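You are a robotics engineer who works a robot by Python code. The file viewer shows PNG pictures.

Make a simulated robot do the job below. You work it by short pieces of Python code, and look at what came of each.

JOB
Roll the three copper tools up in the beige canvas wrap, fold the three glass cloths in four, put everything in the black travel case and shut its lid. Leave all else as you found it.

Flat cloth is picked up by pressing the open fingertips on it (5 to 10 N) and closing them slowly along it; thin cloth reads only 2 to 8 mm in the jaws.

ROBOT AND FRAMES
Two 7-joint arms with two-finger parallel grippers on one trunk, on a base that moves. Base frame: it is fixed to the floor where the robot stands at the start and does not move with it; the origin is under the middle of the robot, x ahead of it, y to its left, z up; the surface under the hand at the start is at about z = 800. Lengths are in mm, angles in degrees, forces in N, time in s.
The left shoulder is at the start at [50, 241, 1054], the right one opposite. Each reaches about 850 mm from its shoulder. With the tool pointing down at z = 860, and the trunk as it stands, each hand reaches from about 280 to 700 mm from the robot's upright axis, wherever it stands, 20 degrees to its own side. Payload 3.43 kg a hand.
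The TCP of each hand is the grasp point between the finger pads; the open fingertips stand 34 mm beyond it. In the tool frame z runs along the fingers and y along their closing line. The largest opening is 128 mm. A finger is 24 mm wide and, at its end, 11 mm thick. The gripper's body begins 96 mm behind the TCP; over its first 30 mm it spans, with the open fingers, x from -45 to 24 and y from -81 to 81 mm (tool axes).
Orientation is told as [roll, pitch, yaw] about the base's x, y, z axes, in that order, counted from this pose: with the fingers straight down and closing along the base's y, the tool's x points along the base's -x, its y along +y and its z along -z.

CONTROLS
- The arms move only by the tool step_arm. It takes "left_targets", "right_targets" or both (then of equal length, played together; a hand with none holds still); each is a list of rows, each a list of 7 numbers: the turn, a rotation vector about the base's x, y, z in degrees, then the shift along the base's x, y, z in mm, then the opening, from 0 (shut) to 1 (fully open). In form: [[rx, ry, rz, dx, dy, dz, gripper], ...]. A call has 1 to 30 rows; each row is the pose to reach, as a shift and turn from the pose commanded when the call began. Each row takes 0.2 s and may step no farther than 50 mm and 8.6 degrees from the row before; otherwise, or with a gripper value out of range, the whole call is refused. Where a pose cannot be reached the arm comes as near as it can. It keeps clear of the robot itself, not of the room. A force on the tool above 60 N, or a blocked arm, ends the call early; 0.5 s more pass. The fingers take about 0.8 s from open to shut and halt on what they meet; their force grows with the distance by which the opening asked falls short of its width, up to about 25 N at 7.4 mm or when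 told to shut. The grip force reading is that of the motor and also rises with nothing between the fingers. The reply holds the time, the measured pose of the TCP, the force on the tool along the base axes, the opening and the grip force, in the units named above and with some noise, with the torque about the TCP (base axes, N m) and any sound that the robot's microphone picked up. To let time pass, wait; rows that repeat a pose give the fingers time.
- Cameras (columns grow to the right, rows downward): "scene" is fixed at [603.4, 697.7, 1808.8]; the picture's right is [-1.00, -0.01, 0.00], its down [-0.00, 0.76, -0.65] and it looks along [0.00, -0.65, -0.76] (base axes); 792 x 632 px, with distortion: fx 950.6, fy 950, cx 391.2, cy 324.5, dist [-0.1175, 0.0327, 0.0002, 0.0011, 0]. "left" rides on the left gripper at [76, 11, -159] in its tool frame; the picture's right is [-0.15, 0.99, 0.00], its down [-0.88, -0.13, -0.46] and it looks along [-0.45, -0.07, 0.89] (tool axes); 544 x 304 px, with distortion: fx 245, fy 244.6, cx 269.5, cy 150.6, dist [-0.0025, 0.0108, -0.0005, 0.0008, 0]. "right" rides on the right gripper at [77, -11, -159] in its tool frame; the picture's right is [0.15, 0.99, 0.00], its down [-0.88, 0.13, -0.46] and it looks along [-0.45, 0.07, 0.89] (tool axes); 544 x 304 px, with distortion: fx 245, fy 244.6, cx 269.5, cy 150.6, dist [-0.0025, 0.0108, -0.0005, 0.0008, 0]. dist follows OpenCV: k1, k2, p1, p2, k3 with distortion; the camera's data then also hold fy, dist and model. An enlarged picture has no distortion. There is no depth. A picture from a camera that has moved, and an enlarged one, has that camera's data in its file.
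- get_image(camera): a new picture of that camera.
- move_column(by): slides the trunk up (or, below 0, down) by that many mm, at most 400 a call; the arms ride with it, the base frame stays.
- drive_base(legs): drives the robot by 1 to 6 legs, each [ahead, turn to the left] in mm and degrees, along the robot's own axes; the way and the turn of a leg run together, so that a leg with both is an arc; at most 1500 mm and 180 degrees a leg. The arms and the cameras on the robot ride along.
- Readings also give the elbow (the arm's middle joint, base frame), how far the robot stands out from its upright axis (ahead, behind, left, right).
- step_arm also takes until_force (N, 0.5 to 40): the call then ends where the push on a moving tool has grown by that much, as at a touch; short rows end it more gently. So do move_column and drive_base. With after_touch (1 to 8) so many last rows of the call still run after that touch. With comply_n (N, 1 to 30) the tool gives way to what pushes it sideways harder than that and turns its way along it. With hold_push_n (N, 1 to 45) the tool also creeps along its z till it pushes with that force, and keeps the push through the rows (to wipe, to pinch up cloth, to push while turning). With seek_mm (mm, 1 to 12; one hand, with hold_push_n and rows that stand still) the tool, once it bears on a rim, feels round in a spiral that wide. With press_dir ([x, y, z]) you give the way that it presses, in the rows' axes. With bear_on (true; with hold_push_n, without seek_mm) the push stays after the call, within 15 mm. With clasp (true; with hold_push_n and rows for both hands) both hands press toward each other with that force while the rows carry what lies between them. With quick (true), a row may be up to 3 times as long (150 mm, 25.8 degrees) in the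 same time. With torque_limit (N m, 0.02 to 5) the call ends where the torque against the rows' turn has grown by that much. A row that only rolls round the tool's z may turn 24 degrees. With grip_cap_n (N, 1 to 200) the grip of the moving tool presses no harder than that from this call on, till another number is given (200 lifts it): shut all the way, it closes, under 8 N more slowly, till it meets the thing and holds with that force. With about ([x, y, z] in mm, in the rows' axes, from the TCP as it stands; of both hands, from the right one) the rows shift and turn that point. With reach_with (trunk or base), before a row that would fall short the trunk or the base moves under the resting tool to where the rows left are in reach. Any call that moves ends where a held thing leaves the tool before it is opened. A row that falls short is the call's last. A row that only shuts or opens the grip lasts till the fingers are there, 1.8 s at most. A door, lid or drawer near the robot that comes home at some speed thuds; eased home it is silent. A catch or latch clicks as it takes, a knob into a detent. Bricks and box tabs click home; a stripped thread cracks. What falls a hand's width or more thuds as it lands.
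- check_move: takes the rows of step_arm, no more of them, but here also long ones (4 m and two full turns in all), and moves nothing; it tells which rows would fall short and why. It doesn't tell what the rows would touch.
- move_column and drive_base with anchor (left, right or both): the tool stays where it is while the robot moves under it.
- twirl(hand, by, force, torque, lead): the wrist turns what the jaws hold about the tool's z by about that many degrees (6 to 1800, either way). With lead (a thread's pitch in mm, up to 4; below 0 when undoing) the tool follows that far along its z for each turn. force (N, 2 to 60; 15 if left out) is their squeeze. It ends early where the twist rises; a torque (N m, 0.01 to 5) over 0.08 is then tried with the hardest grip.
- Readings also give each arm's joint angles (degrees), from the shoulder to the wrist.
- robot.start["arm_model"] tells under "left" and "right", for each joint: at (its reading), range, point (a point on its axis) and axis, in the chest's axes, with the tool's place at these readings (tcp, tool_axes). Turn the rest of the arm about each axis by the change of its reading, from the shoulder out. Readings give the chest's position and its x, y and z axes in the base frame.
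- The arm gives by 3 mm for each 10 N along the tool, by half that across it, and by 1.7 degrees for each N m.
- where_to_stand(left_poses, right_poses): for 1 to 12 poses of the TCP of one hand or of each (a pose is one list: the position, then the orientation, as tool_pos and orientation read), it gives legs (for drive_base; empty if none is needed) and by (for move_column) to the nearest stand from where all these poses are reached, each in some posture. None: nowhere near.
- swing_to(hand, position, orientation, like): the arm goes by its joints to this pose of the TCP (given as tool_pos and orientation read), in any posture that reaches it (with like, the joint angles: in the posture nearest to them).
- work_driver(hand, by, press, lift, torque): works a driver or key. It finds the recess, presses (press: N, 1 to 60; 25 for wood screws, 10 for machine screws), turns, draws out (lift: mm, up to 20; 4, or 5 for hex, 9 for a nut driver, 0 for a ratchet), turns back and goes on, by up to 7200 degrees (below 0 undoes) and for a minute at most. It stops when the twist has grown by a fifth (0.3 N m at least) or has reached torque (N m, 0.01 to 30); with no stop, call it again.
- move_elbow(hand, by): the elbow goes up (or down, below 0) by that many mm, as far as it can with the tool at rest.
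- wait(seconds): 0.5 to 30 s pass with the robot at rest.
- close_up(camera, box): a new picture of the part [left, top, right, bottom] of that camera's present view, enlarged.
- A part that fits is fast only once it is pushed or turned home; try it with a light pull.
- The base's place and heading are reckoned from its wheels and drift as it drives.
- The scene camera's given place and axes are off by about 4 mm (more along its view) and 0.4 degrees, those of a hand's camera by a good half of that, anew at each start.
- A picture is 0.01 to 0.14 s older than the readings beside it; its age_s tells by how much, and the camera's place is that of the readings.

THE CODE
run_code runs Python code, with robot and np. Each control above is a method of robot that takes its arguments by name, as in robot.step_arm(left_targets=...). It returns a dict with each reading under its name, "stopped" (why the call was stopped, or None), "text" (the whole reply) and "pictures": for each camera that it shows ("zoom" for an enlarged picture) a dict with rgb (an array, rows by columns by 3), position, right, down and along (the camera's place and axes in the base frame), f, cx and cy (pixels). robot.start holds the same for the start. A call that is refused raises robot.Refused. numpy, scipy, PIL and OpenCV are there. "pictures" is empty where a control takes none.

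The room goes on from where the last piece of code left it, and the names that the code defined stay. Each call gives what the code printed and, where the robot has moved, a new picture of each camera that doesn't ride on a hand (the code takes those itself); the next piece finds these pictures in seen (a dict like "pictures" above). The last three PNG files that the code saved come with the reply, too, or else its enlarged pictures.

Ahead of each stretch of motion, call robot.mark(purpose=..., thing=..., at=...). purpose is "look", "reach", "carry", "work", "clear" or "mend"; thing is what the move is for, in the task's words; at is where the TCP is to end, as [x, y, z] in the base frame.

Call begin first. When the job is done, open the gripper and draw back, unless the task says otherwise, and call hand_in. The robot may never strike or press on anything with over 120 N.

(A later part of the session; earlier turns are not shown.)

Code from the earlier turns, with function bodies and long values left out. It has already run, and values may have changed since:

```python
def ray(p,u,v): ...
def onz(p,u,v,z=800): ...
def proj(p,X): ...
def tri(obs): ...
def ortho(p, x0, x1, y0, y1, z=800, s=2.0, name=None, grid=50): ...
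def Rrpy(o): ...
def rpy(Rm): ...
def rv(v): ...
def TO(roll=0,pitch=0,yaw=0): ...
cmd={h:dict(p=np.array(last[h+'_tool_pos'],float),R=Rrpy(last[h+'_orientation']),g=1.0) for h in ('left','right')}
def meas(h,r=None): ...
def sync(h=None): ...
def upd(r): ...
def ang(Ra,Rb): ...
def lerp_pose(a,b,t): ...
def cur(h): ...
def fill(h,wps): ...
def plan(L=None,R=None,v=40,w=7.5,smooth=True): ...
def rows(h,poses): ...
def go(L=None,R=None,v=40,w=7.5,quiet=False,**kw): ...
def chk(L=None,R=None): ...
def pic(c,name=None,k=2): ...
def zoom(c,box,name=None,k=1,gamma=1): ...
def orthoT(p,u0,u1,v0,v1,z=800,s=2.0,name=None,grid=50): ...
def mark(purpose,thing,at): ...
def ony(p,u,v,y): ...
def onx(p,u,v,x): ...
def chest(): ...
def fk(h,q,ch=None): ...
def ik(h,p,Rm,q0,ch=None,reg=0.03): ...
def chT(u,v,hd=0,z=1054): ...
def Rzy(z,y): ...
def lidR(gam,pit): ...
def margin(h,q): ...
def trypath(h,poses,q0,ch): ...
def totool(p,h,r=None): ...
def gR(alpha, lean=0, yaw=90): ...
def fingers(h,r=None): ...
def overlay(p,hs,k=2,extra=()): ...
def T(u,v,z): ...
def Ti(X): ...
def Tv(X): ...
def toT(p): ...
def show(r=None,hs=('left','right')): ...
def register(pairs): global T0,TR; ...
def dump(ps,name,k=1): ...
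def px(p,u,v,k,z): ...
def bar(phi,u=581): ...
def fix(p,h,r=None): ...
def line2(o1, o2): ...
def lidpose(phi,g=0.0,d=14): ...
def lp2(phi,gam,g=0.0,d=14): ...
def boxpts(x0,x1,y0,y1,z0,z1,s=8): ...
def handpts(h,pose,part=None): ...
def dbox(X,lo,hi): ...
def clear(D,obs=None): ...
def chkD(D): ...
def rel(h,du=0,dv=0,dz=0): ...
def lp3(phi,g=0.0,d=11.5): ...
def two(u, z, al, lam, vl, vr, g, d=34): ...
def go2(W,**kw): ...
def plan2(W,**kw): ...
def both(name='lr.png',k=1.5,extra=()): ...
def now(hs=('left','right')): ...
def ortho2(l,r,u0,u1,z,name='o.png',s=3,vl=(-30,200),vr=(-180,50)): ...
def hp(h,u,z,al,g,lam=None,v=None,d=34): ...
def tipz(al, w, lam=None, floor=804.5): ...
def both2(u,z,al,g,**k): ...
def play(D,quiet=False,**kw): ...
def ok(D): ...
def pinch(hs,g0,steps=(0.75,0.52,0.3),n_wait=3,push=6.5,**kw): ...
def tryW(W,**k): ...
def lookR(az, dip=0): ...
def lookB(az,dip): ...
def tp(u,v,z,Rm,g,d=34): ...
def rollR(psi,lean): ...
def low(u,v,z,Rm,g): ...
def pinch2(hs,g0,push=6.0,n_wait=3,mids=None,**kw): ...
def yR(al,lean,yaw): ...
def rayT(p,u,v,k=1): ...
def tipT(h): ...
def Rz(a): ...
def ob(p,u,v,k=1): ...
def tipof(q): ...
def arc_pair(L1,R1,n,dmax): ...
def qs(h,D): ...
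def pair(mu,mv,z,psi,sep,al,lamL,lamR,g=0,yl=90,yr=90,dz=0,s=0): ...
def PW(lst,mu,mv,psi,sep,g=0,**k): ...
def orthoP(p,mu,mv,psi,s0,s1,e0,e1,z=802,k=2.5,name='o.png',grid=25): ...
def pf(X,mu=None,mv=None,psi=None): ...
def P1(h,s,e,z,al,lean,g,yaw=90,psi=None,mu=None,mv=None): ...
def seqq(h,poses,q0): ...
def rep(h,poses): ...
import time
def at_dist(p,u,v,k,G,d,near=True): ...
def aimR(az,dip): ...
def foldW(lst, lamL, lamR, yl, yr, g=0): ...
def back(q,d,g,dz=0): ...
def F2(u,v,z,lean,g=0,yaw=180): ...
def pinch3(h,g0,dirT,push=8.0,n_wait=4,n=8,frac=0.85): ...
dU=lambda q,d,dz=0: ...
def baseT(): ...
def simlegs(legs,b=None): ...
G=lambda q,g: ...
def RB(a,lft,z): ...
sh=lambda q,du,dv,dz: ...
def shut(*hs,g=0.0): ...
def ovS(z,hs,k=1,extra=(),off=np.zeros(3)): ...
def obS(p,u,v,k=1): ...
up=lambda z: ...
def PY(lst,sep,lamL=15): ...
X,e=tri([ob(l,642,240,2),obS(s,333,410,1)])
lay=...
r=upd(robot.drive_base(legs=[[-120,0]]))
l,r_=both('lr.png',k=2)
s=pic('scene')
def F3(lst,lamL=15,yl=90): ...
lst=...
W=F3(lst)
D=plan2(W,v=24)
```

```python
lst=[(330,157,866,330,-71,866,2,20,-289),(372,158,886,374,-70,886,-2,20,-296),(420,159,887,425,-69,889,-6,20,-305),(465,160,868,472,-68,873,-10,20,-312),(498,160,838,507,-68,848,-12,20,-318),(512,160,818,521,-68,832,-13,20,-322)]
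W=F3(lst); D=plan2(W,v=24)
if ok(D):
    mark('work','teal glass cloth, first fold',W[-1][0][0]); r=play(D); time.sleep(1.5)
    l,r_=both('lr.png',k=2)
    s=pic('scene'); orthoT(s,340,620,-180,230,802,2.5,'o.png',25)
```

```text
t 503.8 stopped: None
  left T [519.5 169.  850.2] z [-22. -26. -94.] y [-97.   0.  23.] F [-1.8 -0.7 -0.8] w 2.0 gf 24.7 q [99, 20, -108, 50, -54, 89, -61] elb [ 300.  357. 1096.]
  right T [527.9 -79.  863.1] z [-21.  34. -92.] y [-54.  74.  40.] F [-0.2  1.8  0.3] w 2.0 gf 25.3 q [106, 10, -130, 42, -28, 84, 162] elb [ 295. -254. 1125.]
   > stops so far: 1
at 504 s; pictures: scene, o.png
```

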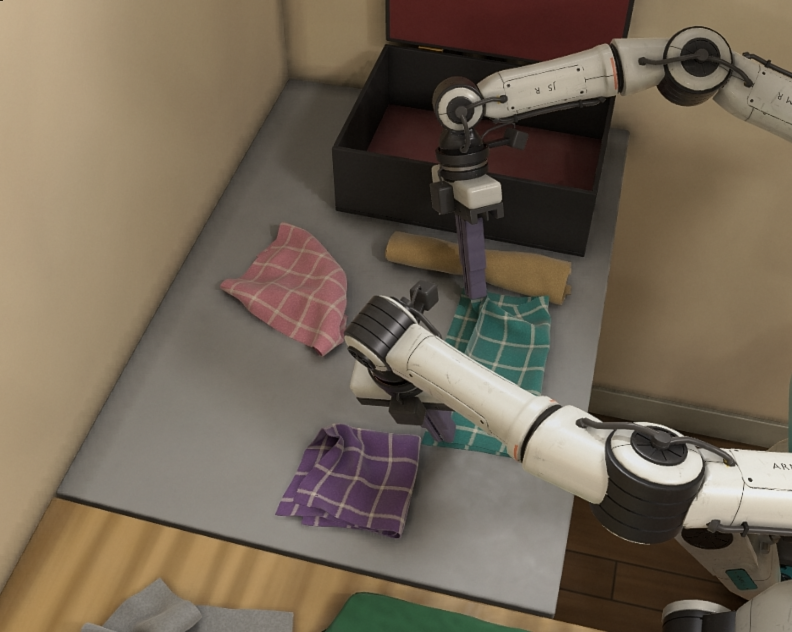

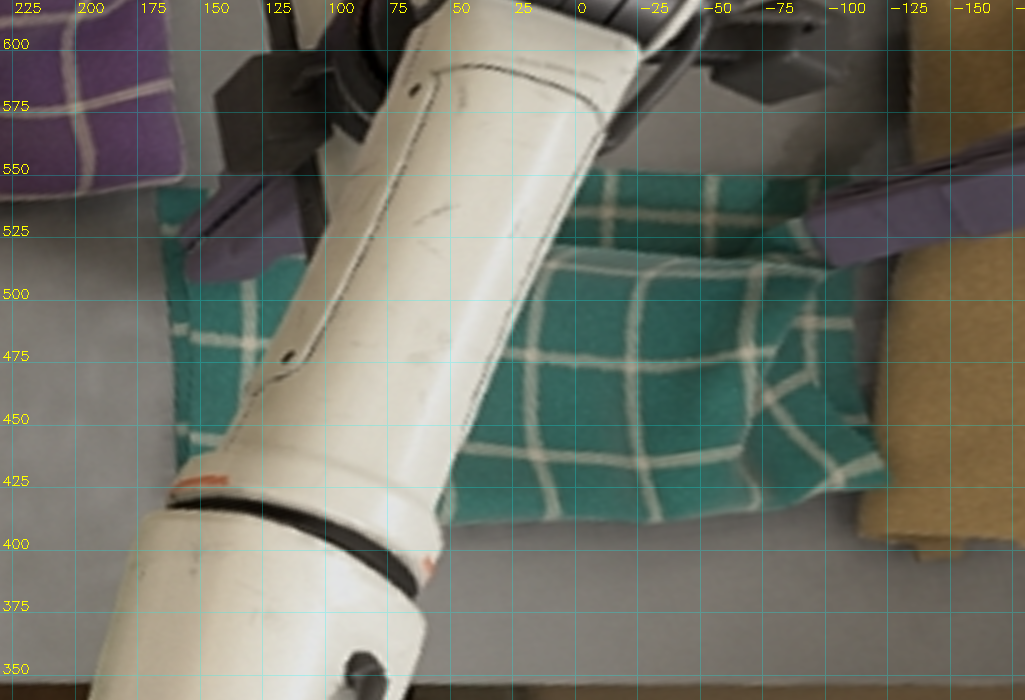

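View /workdir/runs/start0/lr.png

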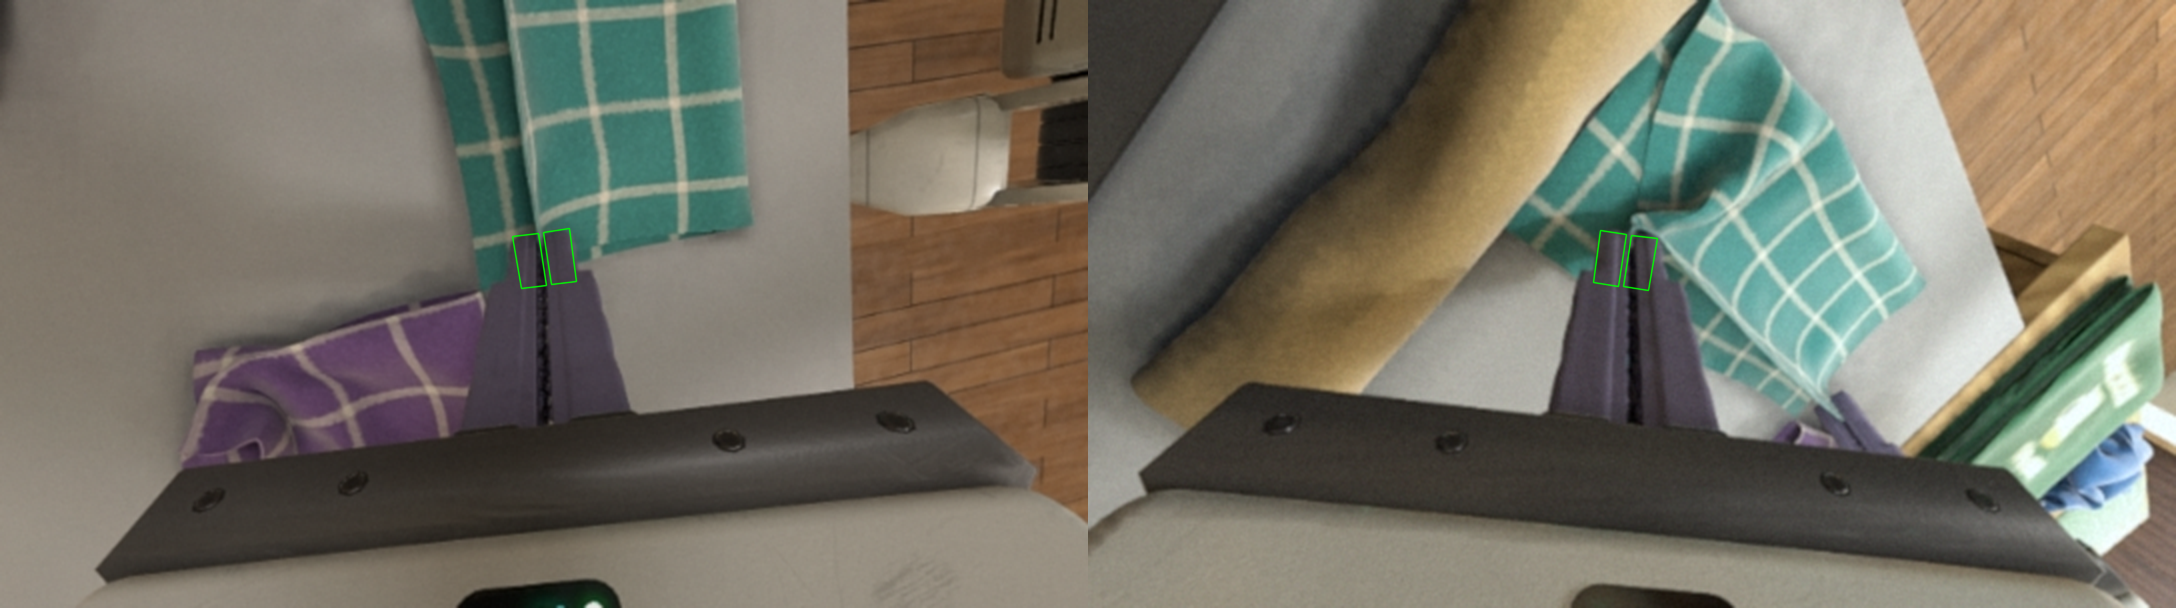

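```python
z6=fix(zoom('right',[220,0,380,140],None),'right'); z5=zoom('scene',[440,270,560,360],None)
dump([up(z6),z5['rgb']],'z.png')
```

```text
at 504 s; pictures: z.png
```

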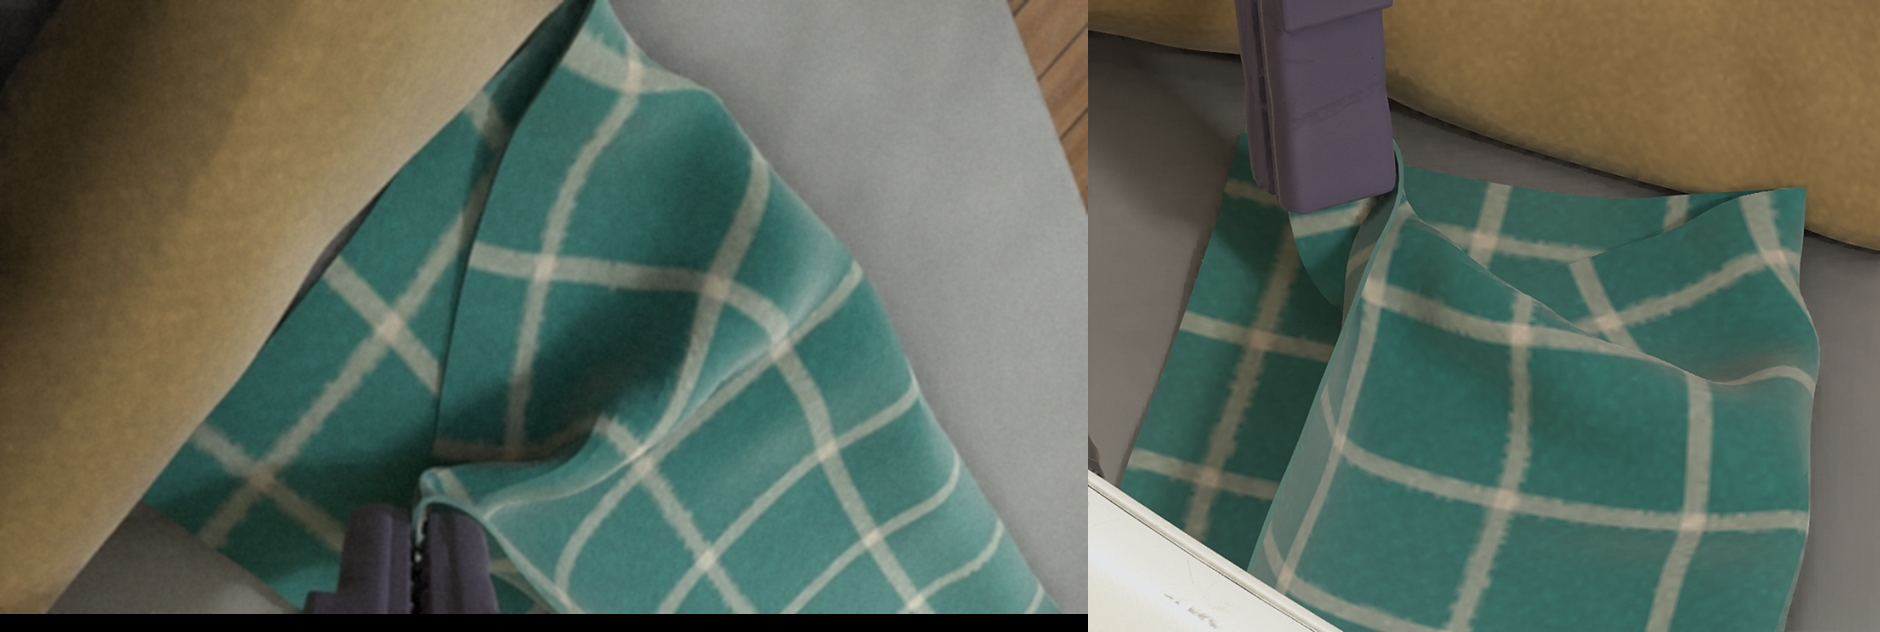

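```python
(l1,r1),=F3([(527,157,817,534,-72,830,-13,20,-322)])
L=[l1,G(l1,0.08),G(l1,0.15),G(l1,0.15),back(l1,14,0.15),back(l1,40,0.15,5),sh(back(l1,80,0.2),-30,25,20)]
R=[r1,G(r1,0.08),G(r1,0.12),G(r1,0.12),sh(back(r1,12,0.12),0,-4,0),sh(back(r1,40,0.12),-5,-5,5),sh(back(r1,80,0.19),-35,20,25)]
D=plan(L,R,v=[8,30,30,30,25,25,35]); print(ok(D)); clear(D); qs('right',D)
if ok(D):
    r=play(plan(L[:1],R[:1],v=8),quiet=True)
    mark('clear','teal glass cloth',L[-1][0]); r=play(plan(L[1:],R[1:],v=[30,30,30,25,25,35])); time.sleep(1.5)
    l,r_=both('lr.png',k=2)
    s=pic('scene'); orthoT(s,340,620,-180,230,802,2.5,'o.png',25)
```

```text
True
10 rows {'hands': (164.4, 0), 'lf-table': (9.3, 3), 'rf-table': (22.2, 4), 'rb-case': (36.7, 5)}
right 0.0 8.3 [ 113.   10. -129.   38.  -26.   95.  164.] [ 283. -252. 1165.]
t 507.7 stopped: None
  left T [521.3 210.9 944.7] z [-22. -26. -94.] y [-97.   0.  22.] F [-0.2 -1.6  0.2] w 25.8 gf 0.1 q [108, 21, -108, 44, -52, 100, -64] elb [ 289.  365. 1138.]
  right T [522.6 -91.3 959.7] z [-21.  34. -92.] y [-54.  74.  40.] F [1.5 1.3 0.2] w 24.6 gf 0.0 q [113, 11, -128, 38, -28, 95, 164] elb [ 283. -254. 1165.]
   > stops so far: 1
at 508 s; pictures: scene, o.png
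```

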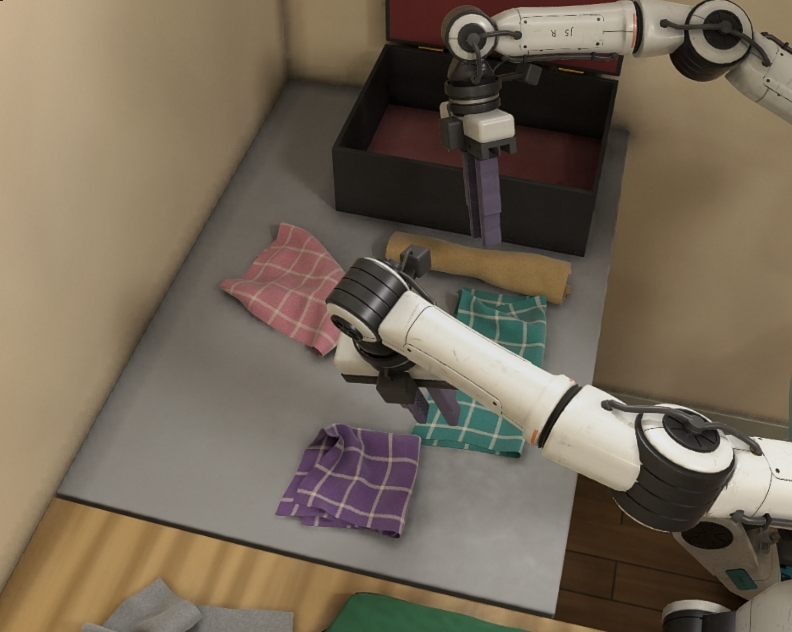

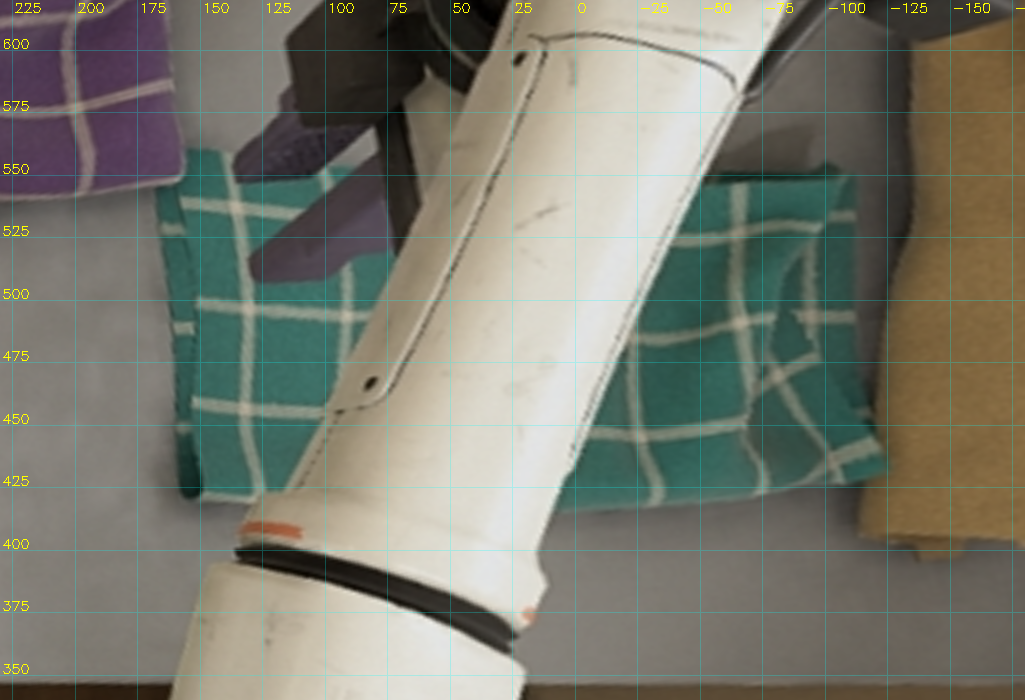

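View /workdir/runs/start0/lr.png

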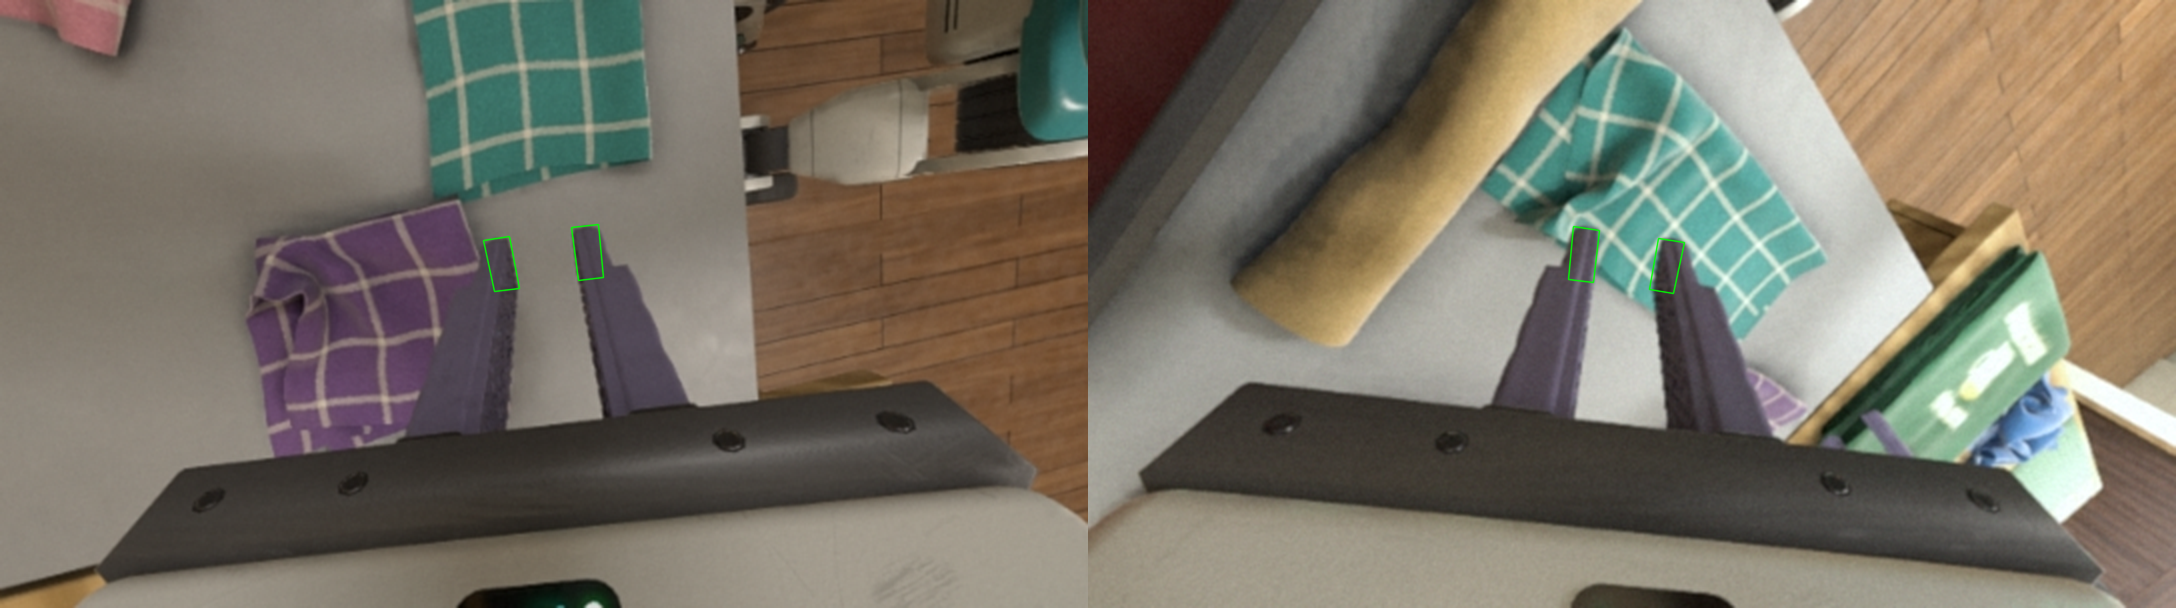

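```python
zl=fix(zoom('left',[290,40,350,100],None),'left'); zs=zoom('scene',[495,430,545,470],None)
dump([up(zl),zs['rgb']],'z.png')
orthoT(l,380,580,60,200,808,4,'o.png',10)
```

```text
at 508 s; pictures: z.png, o.png
```

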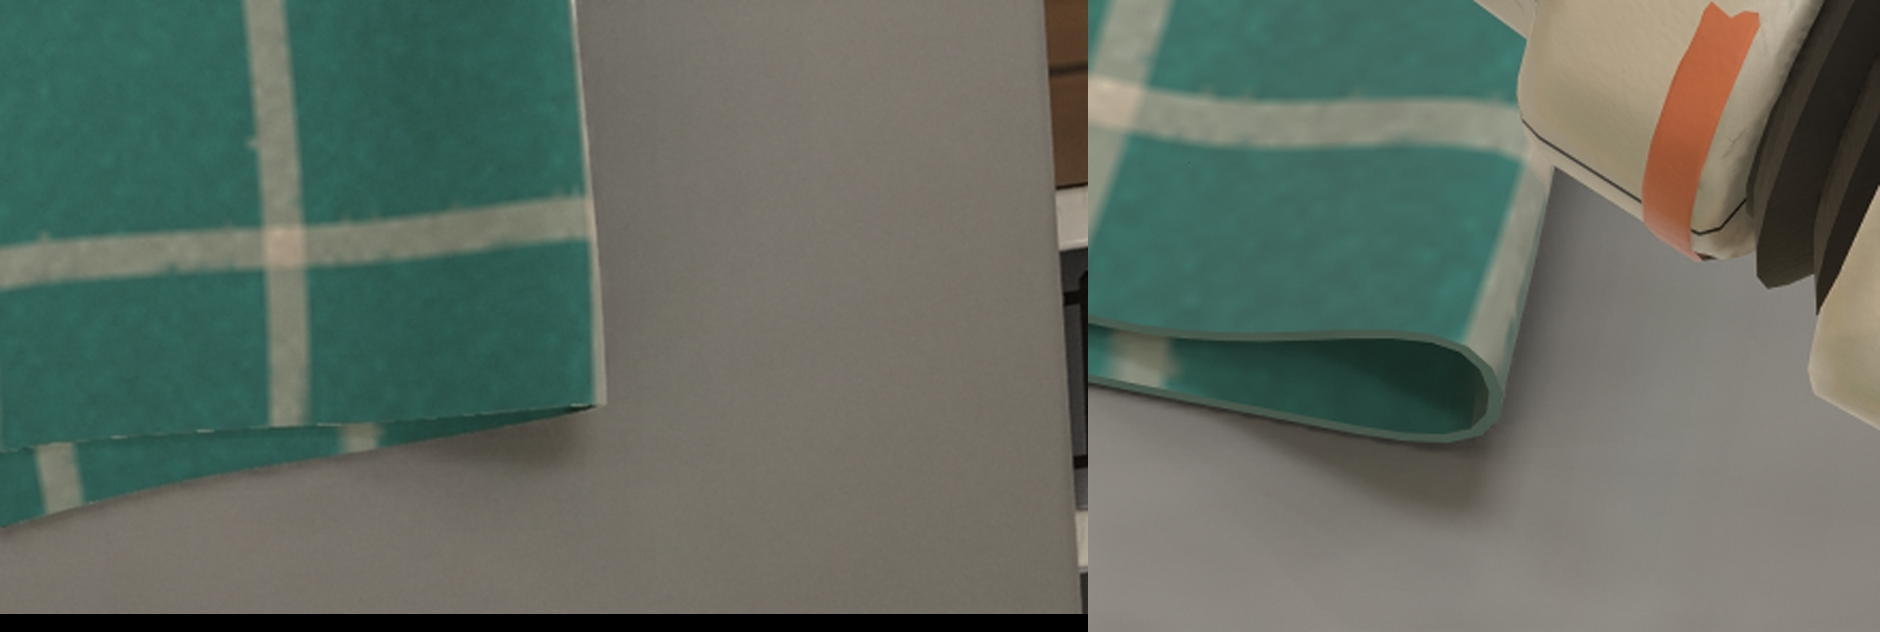

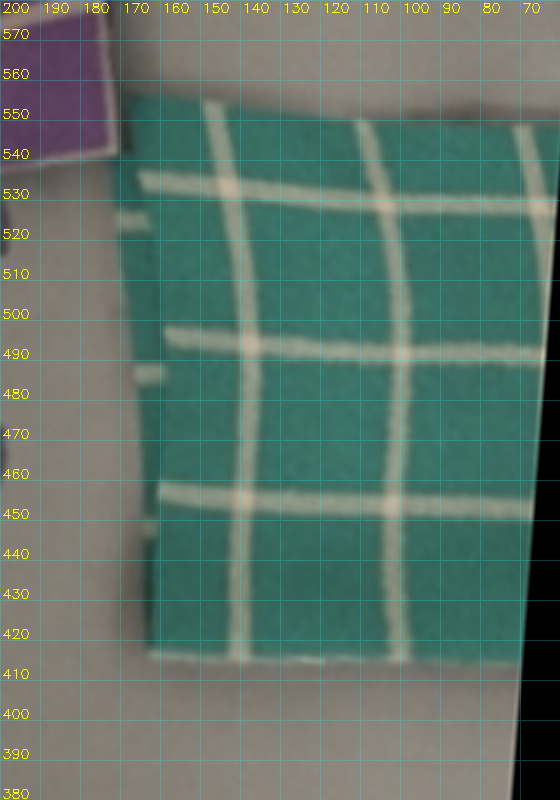

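```python
RP=gR(2,-8,-90); qP=tp(427,150,803,RP,0.19)
lE=tp(470,335,935,aimR(-108,28),0.25)
R1_=[tp(490,-20,925,gR(-6,-15,-262),0.19),tp(465,45,910,gR(-2,-12,-200),0.19)]
L1_=[lerp_pose(cur('left'),lE,0.5),lE]
R2_=[tp(440,110,885,gR(0,-10,-140),0.19),back(qP,50,0.19)]
D=plan(L1_+[lE,lE],R1_+R2_,w=8.3); print(ok(plan(L1_,R1_,w=8.3))); clear(D); qs('left',D); qs('right',D)
mark('reach','teal glass cloth, corner of the fold',qP[0])
r=play(plan(L1_,R1_,w=8.3),quiet=True)
D=plan(R=R2_,w=8.3)
if ok(D):
    r=play(D); l,r_=both('lr.png',k=2,extra=[T(418,163,812),T(427,150,803)])
    orthoT(r_,380,480,90,200,812,6,'o.png',10)
```

```text
left hand would fall short: row 16 (row 16: joint 6 at its end (1 is at the shoulder); short by 10.0 mm and 3.0 degrees; no clear posture reaches the last pose from here; it does with the base 100.0 mm ahead and 0.0 to the left; it does with the tool turned by [-4.0, -6.0, 13.0] degrees about the base axes; with reach_with the robot looks for a place from which the rows are in reach)
False
31 rows {'hands': (156.1, 30), 'rf-table': (50.0, 30)}
left 9.6 3.0 [ 103.   41. -135.   31.    0.  112. -115.] [ 247.  462. 1097.]
right 0.0 13.8 [ 106.   -5. -101.   68.  -69.   77.  -21.] [ 293. -168. 1138.]
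t 512.0 stopped: None
  left T [481.  352.8 950.4] z [-26. -82. -52.] y [-96.  29.   2.] F [ 0.  -0.1  1. ] w 31.8 gf 0.1 q [102, 36, -136, 25, 0, 115, -114] elb [ 261.  443. 1093.]
  right T [465.5  37.5 942.8] z [ -3.  21. -98.] y [-35. -92. -19.] F [0.2 1.3 0.9] w 24.6 gf 0.2 q [116, 9, -110, 68, -52, 78, 72] elb [ 277. -240. 1183.]
   > left hand out of reach, approached as far as the arm can: row 16 (row 16: joint 6 at its end (1 is at the shoulder); short by 10.0 mm and 3.0 degrees)
   > stops so far: 1
t 515.5 stopped: None
  right T [424.4 138.9 885.9] z [  4.  13. -99.] y [100.  -0.   4.] F [-0.1  2.  -0.2] w 24.6 gf 0.2 q [106, -5, -100, 68, -71, 78, -20] elb [ 294. -167. 1134.]
   > stops so far: 1
at 516 s; pictures: scene, o.png
```

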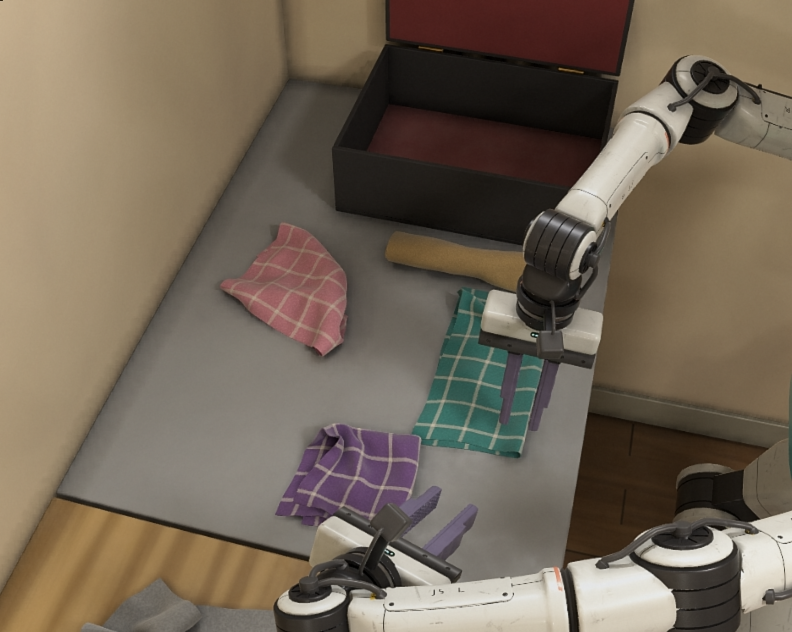

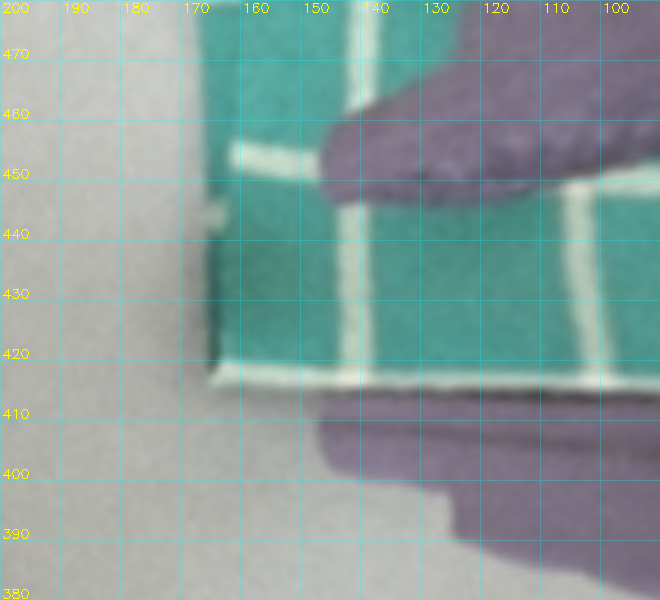

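View /workdir/runs/start0/lr.png

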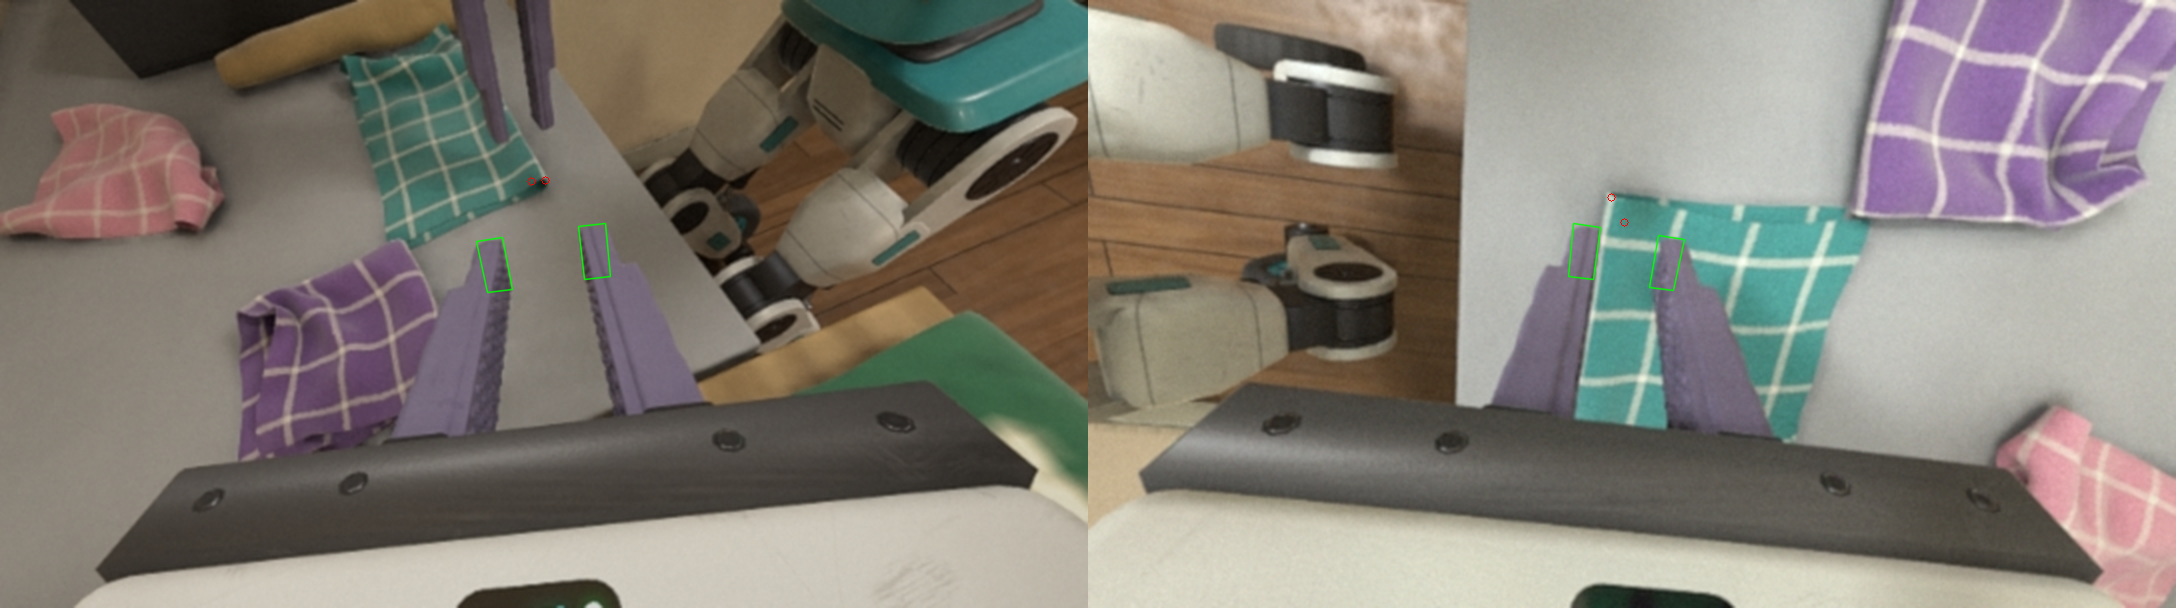

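```python
qP=tp(425,151,806,RP,0.19)
r=go(R=[qP],v=16,quiet=True)
r=pinch2(('right',),0.19,push=4.0,n_wait=3,mids=[0.16,0.13,0.1])
z_=fix(zoom('right',[215,60,345,160],'z1.png',2),'right'); zs=zoom('scene',[470,400,560,475],'z2.png')
```

```text
t 523.4 stopped: None
  right T [424.2 146.8 837.2] z [  4.  14. -99.] y [100.  -0.   4.] F [1.  1.4 4.8] w 5.0 gf 5.8 q [102, -6, -104, 68, -73, 73, -20] elb [ 297. -159. 1112.]
   > stops so far: 1
at 523 s; pictures: scene, z1.png, z2.png
```

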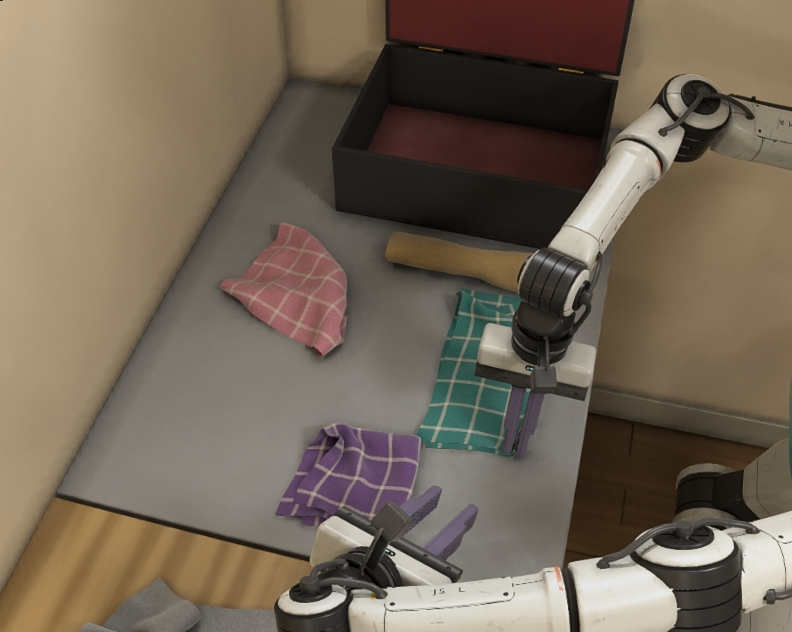

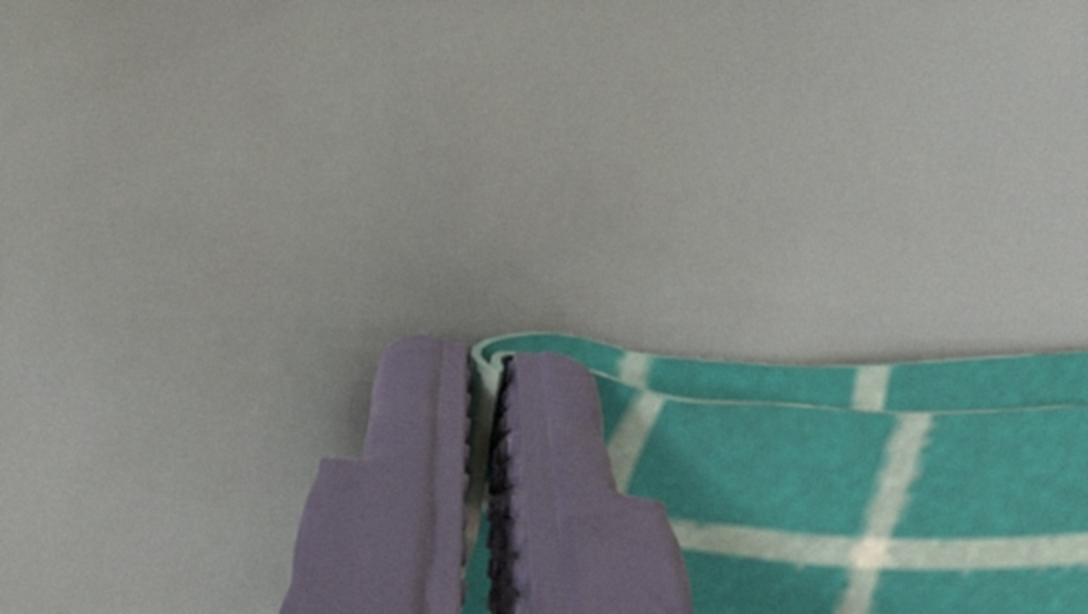

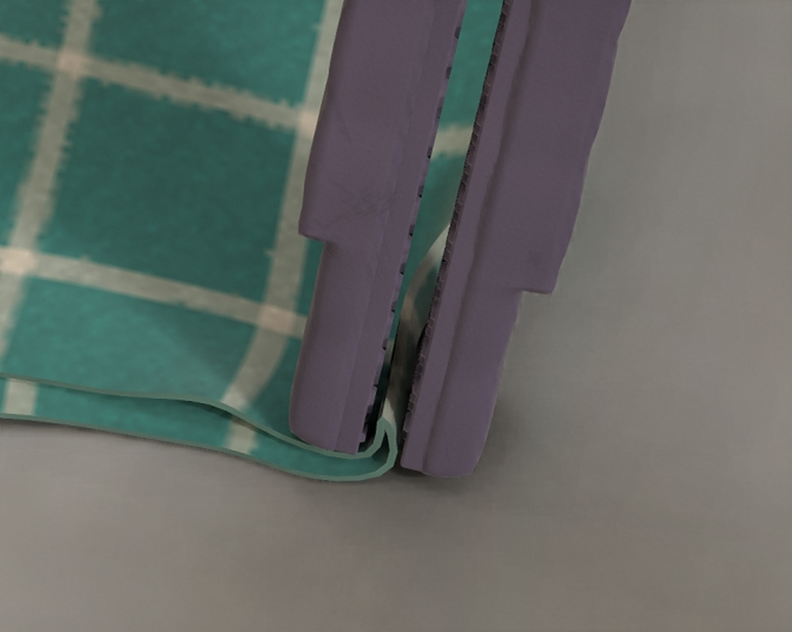

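```python
r=shut('right')
```

```text
t 523.7 stopped: None
  right T [424.2 146.8 837.2] z [  4.  14. -99.] y [100.  -0.   4.] F [1.  1.4 4.6] w 5.0 gf 5.1 q [102, -6, -104, 68, -73, 73, -20] elb [ 297. -159. 1112.]
   > stops so far: 1
at 524 s; pictures: scene
```

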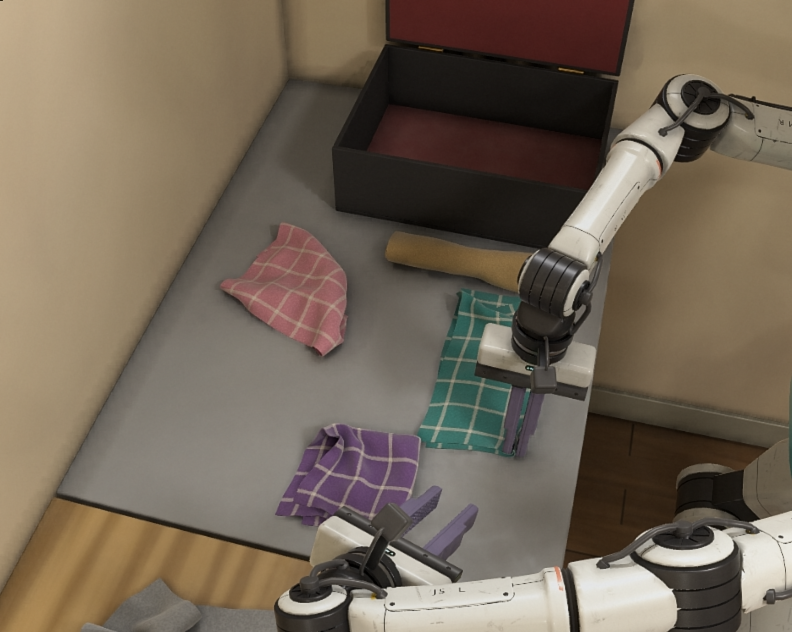

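```python
r=upd(robot.step_arm(right_targets=[[0,0,0,0,0,0,0.0]],grip_cap_n=24)); show(r,('right',))
time.sleep(1)
zs=zoom('scene',[470,400,560,475],'z2.png')
```

```text
t 524.0 stopped: None
  right T [424.2 146.8 837.2] z [  4.  14. -99.] y [100.  -0.   4.] F [1.  1.4 4.5] w 5.0 gf 5.8 q [102, -6, -104, 68, -73, 73, -20] elb [ 297. -159. 1112.]
   > stops so far: 1
at 524 s; pictures: scene, z2.png
```

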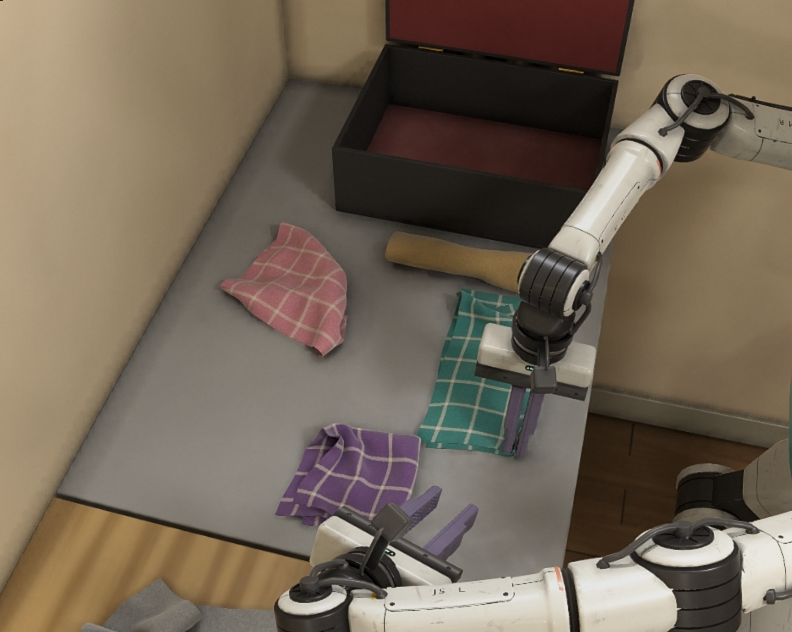

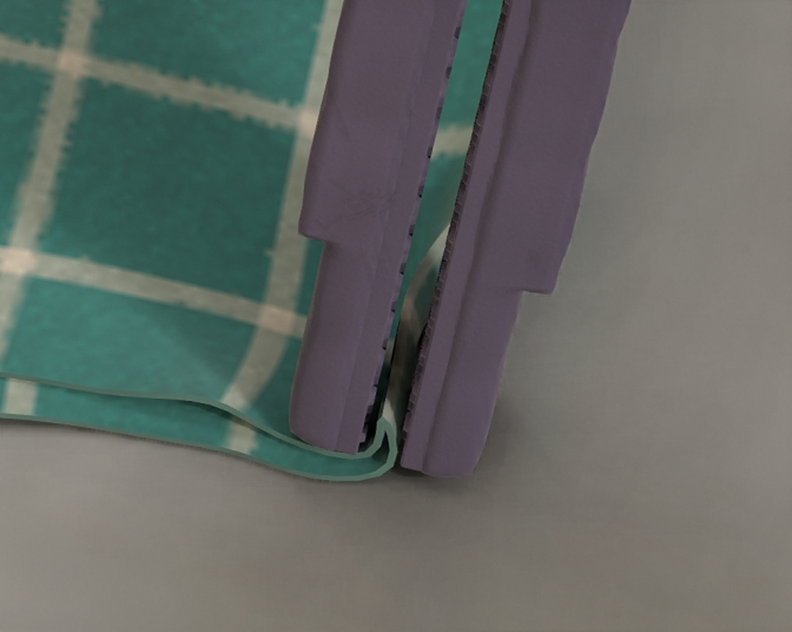

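```python
r=upd(robot.step_arm(right_targets=[[0,0,0,0,0,0,0.1]],grip_cap_n=200)); cmd['right']['g']=0.1; show(r,('right',))
r=shut('right')
zs=zoom('scene',[470,400,560,475],'z2.png')
```

```text
t 525.2 stopped: None
  right T [424.3 146.9 837.3] z [  4.  13. -99.] y [100.  -0.   4.] F [0.7 2.2 2.2] w 12.5 gf 0.1 q [102, -6, -104, 68, -73, 73, -20] elb [ 297. -158. 1112.]
   > stops so far: 1
t 526.2 stopped: None
  right T [424.4 146.8 837.4] z [  4.  13. -99.] y [100.  -0.   4.] F [1.2 3.2 2.1] w 2.4 gf 25.0 q [102, -6, -104, 68, -73, 73, -20] elb [ 297. -158. 1112.]
   > stops so far: 1
at 526 s; pictures: scene, z2.png
```

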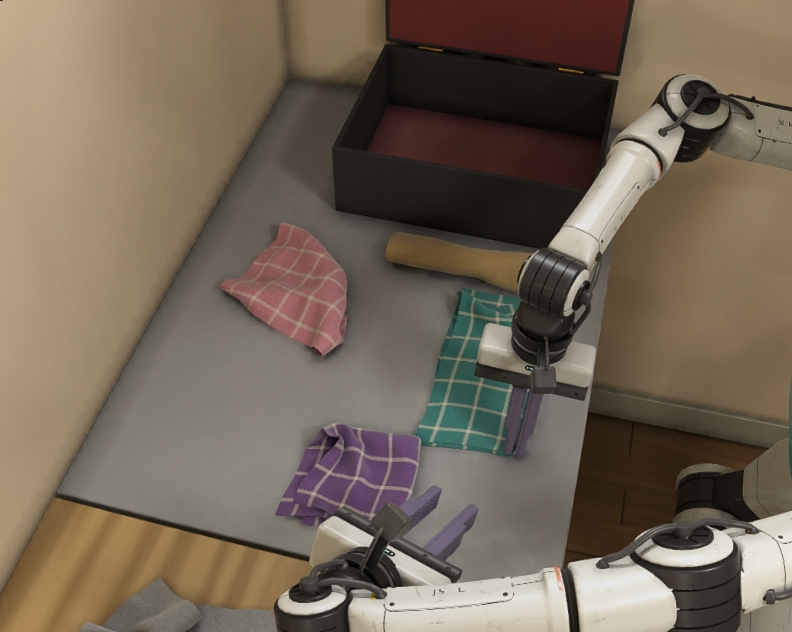

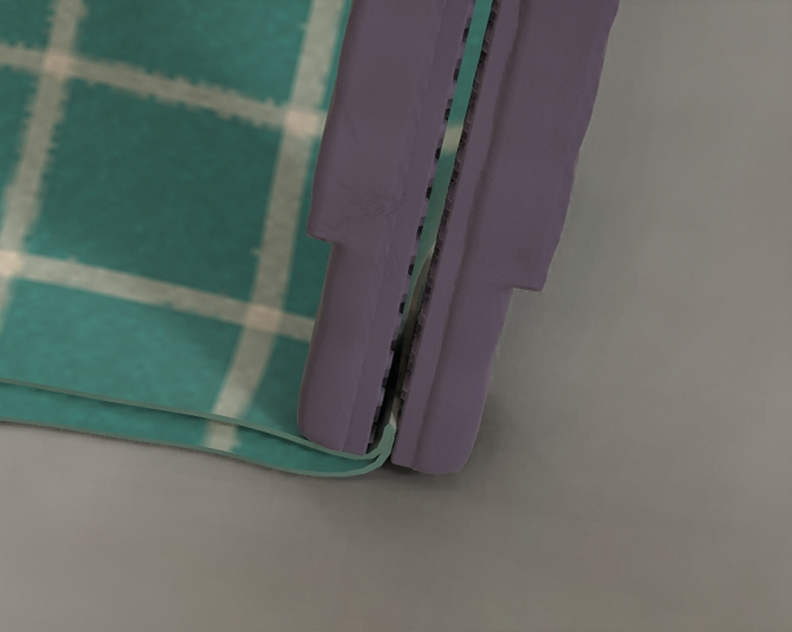

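```python
R=[tp(428,150,840,RP,0),tp(435,145,930,gR(2,-10,-70),0),tp(415,150,1015,gR(2,-12,-38),0)]
L=[cur('left'),tp(455,325,932,aimR(-105,29),0.25),tp(440,320,930,aimR(-102,28),0.25)]
D=plan(L,R,v=[14,25,25]); print(ok(D)); clear(D); qs('left',D)
if ok(D):
    mark('work','teal glass cloth, hang the strip from its fold corner',R[-1][0]); r=play(D); time.sleep(3)
```

```text
True
12 rows {'hands': (119.2, 0), 'rf-table': (12.0, 0)}
left 3.2 3.0 [ 113.   51. -139.   54.   -2.   99. -111.] [ 200.  505. 1122.]
t 529.1 stopped: None
  left T [446.  349.7 946.2] z [-18. -86. -47.] y [-98.  21.  -0.] F [-0.4 -2.8  0.4] w 31.8 gf 0.1 q [107, 55, -123, 54, -11, 99, -106] elb [ 195.  515. 1101.]
  right T [ 413.8  143.  1048.5] z [  3.  20. -98.] y [61. 77. 18.] F [ 0.6  1.6 -0.2] w 2.4 gf 24.8 q [116, -6, -85, 56, -66, 94, -76] elb [ 271. -158. 1190.]
   > stops so far: 1
at 529 s; pictures: scene
```

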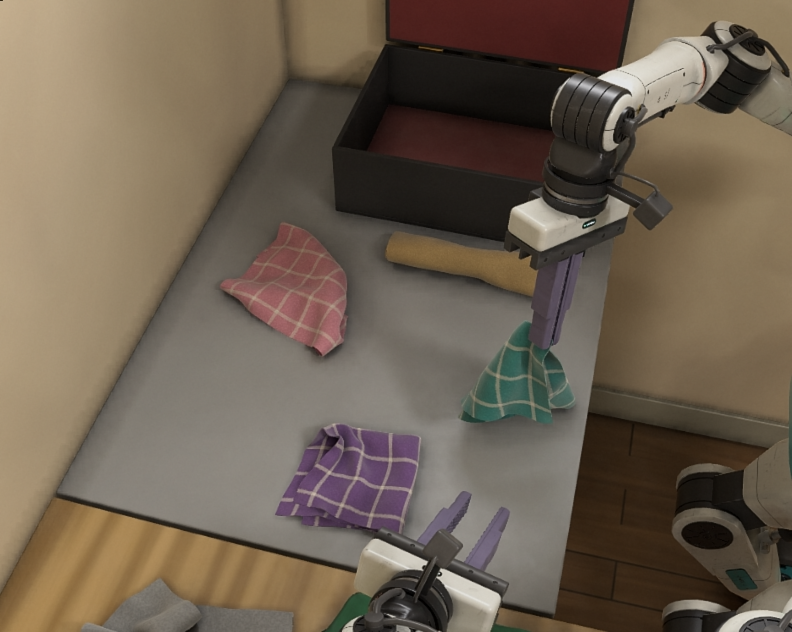

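```python
time.sleep(3)
l,r_=both('lr.png',k=2)
zl=fix(zoom('left',[190,0,350,120],None),'left'); zs=zoom('scene',[450,320,580,450],None)
dump([up(zl),zs['rgb']],'z.png'); print(tipT('right'),tipT('left'))
```

```text
[ 414.7  149.9 1015.2] [439.8 320.3 930.3]
at 531 s; pictures: z.png
```

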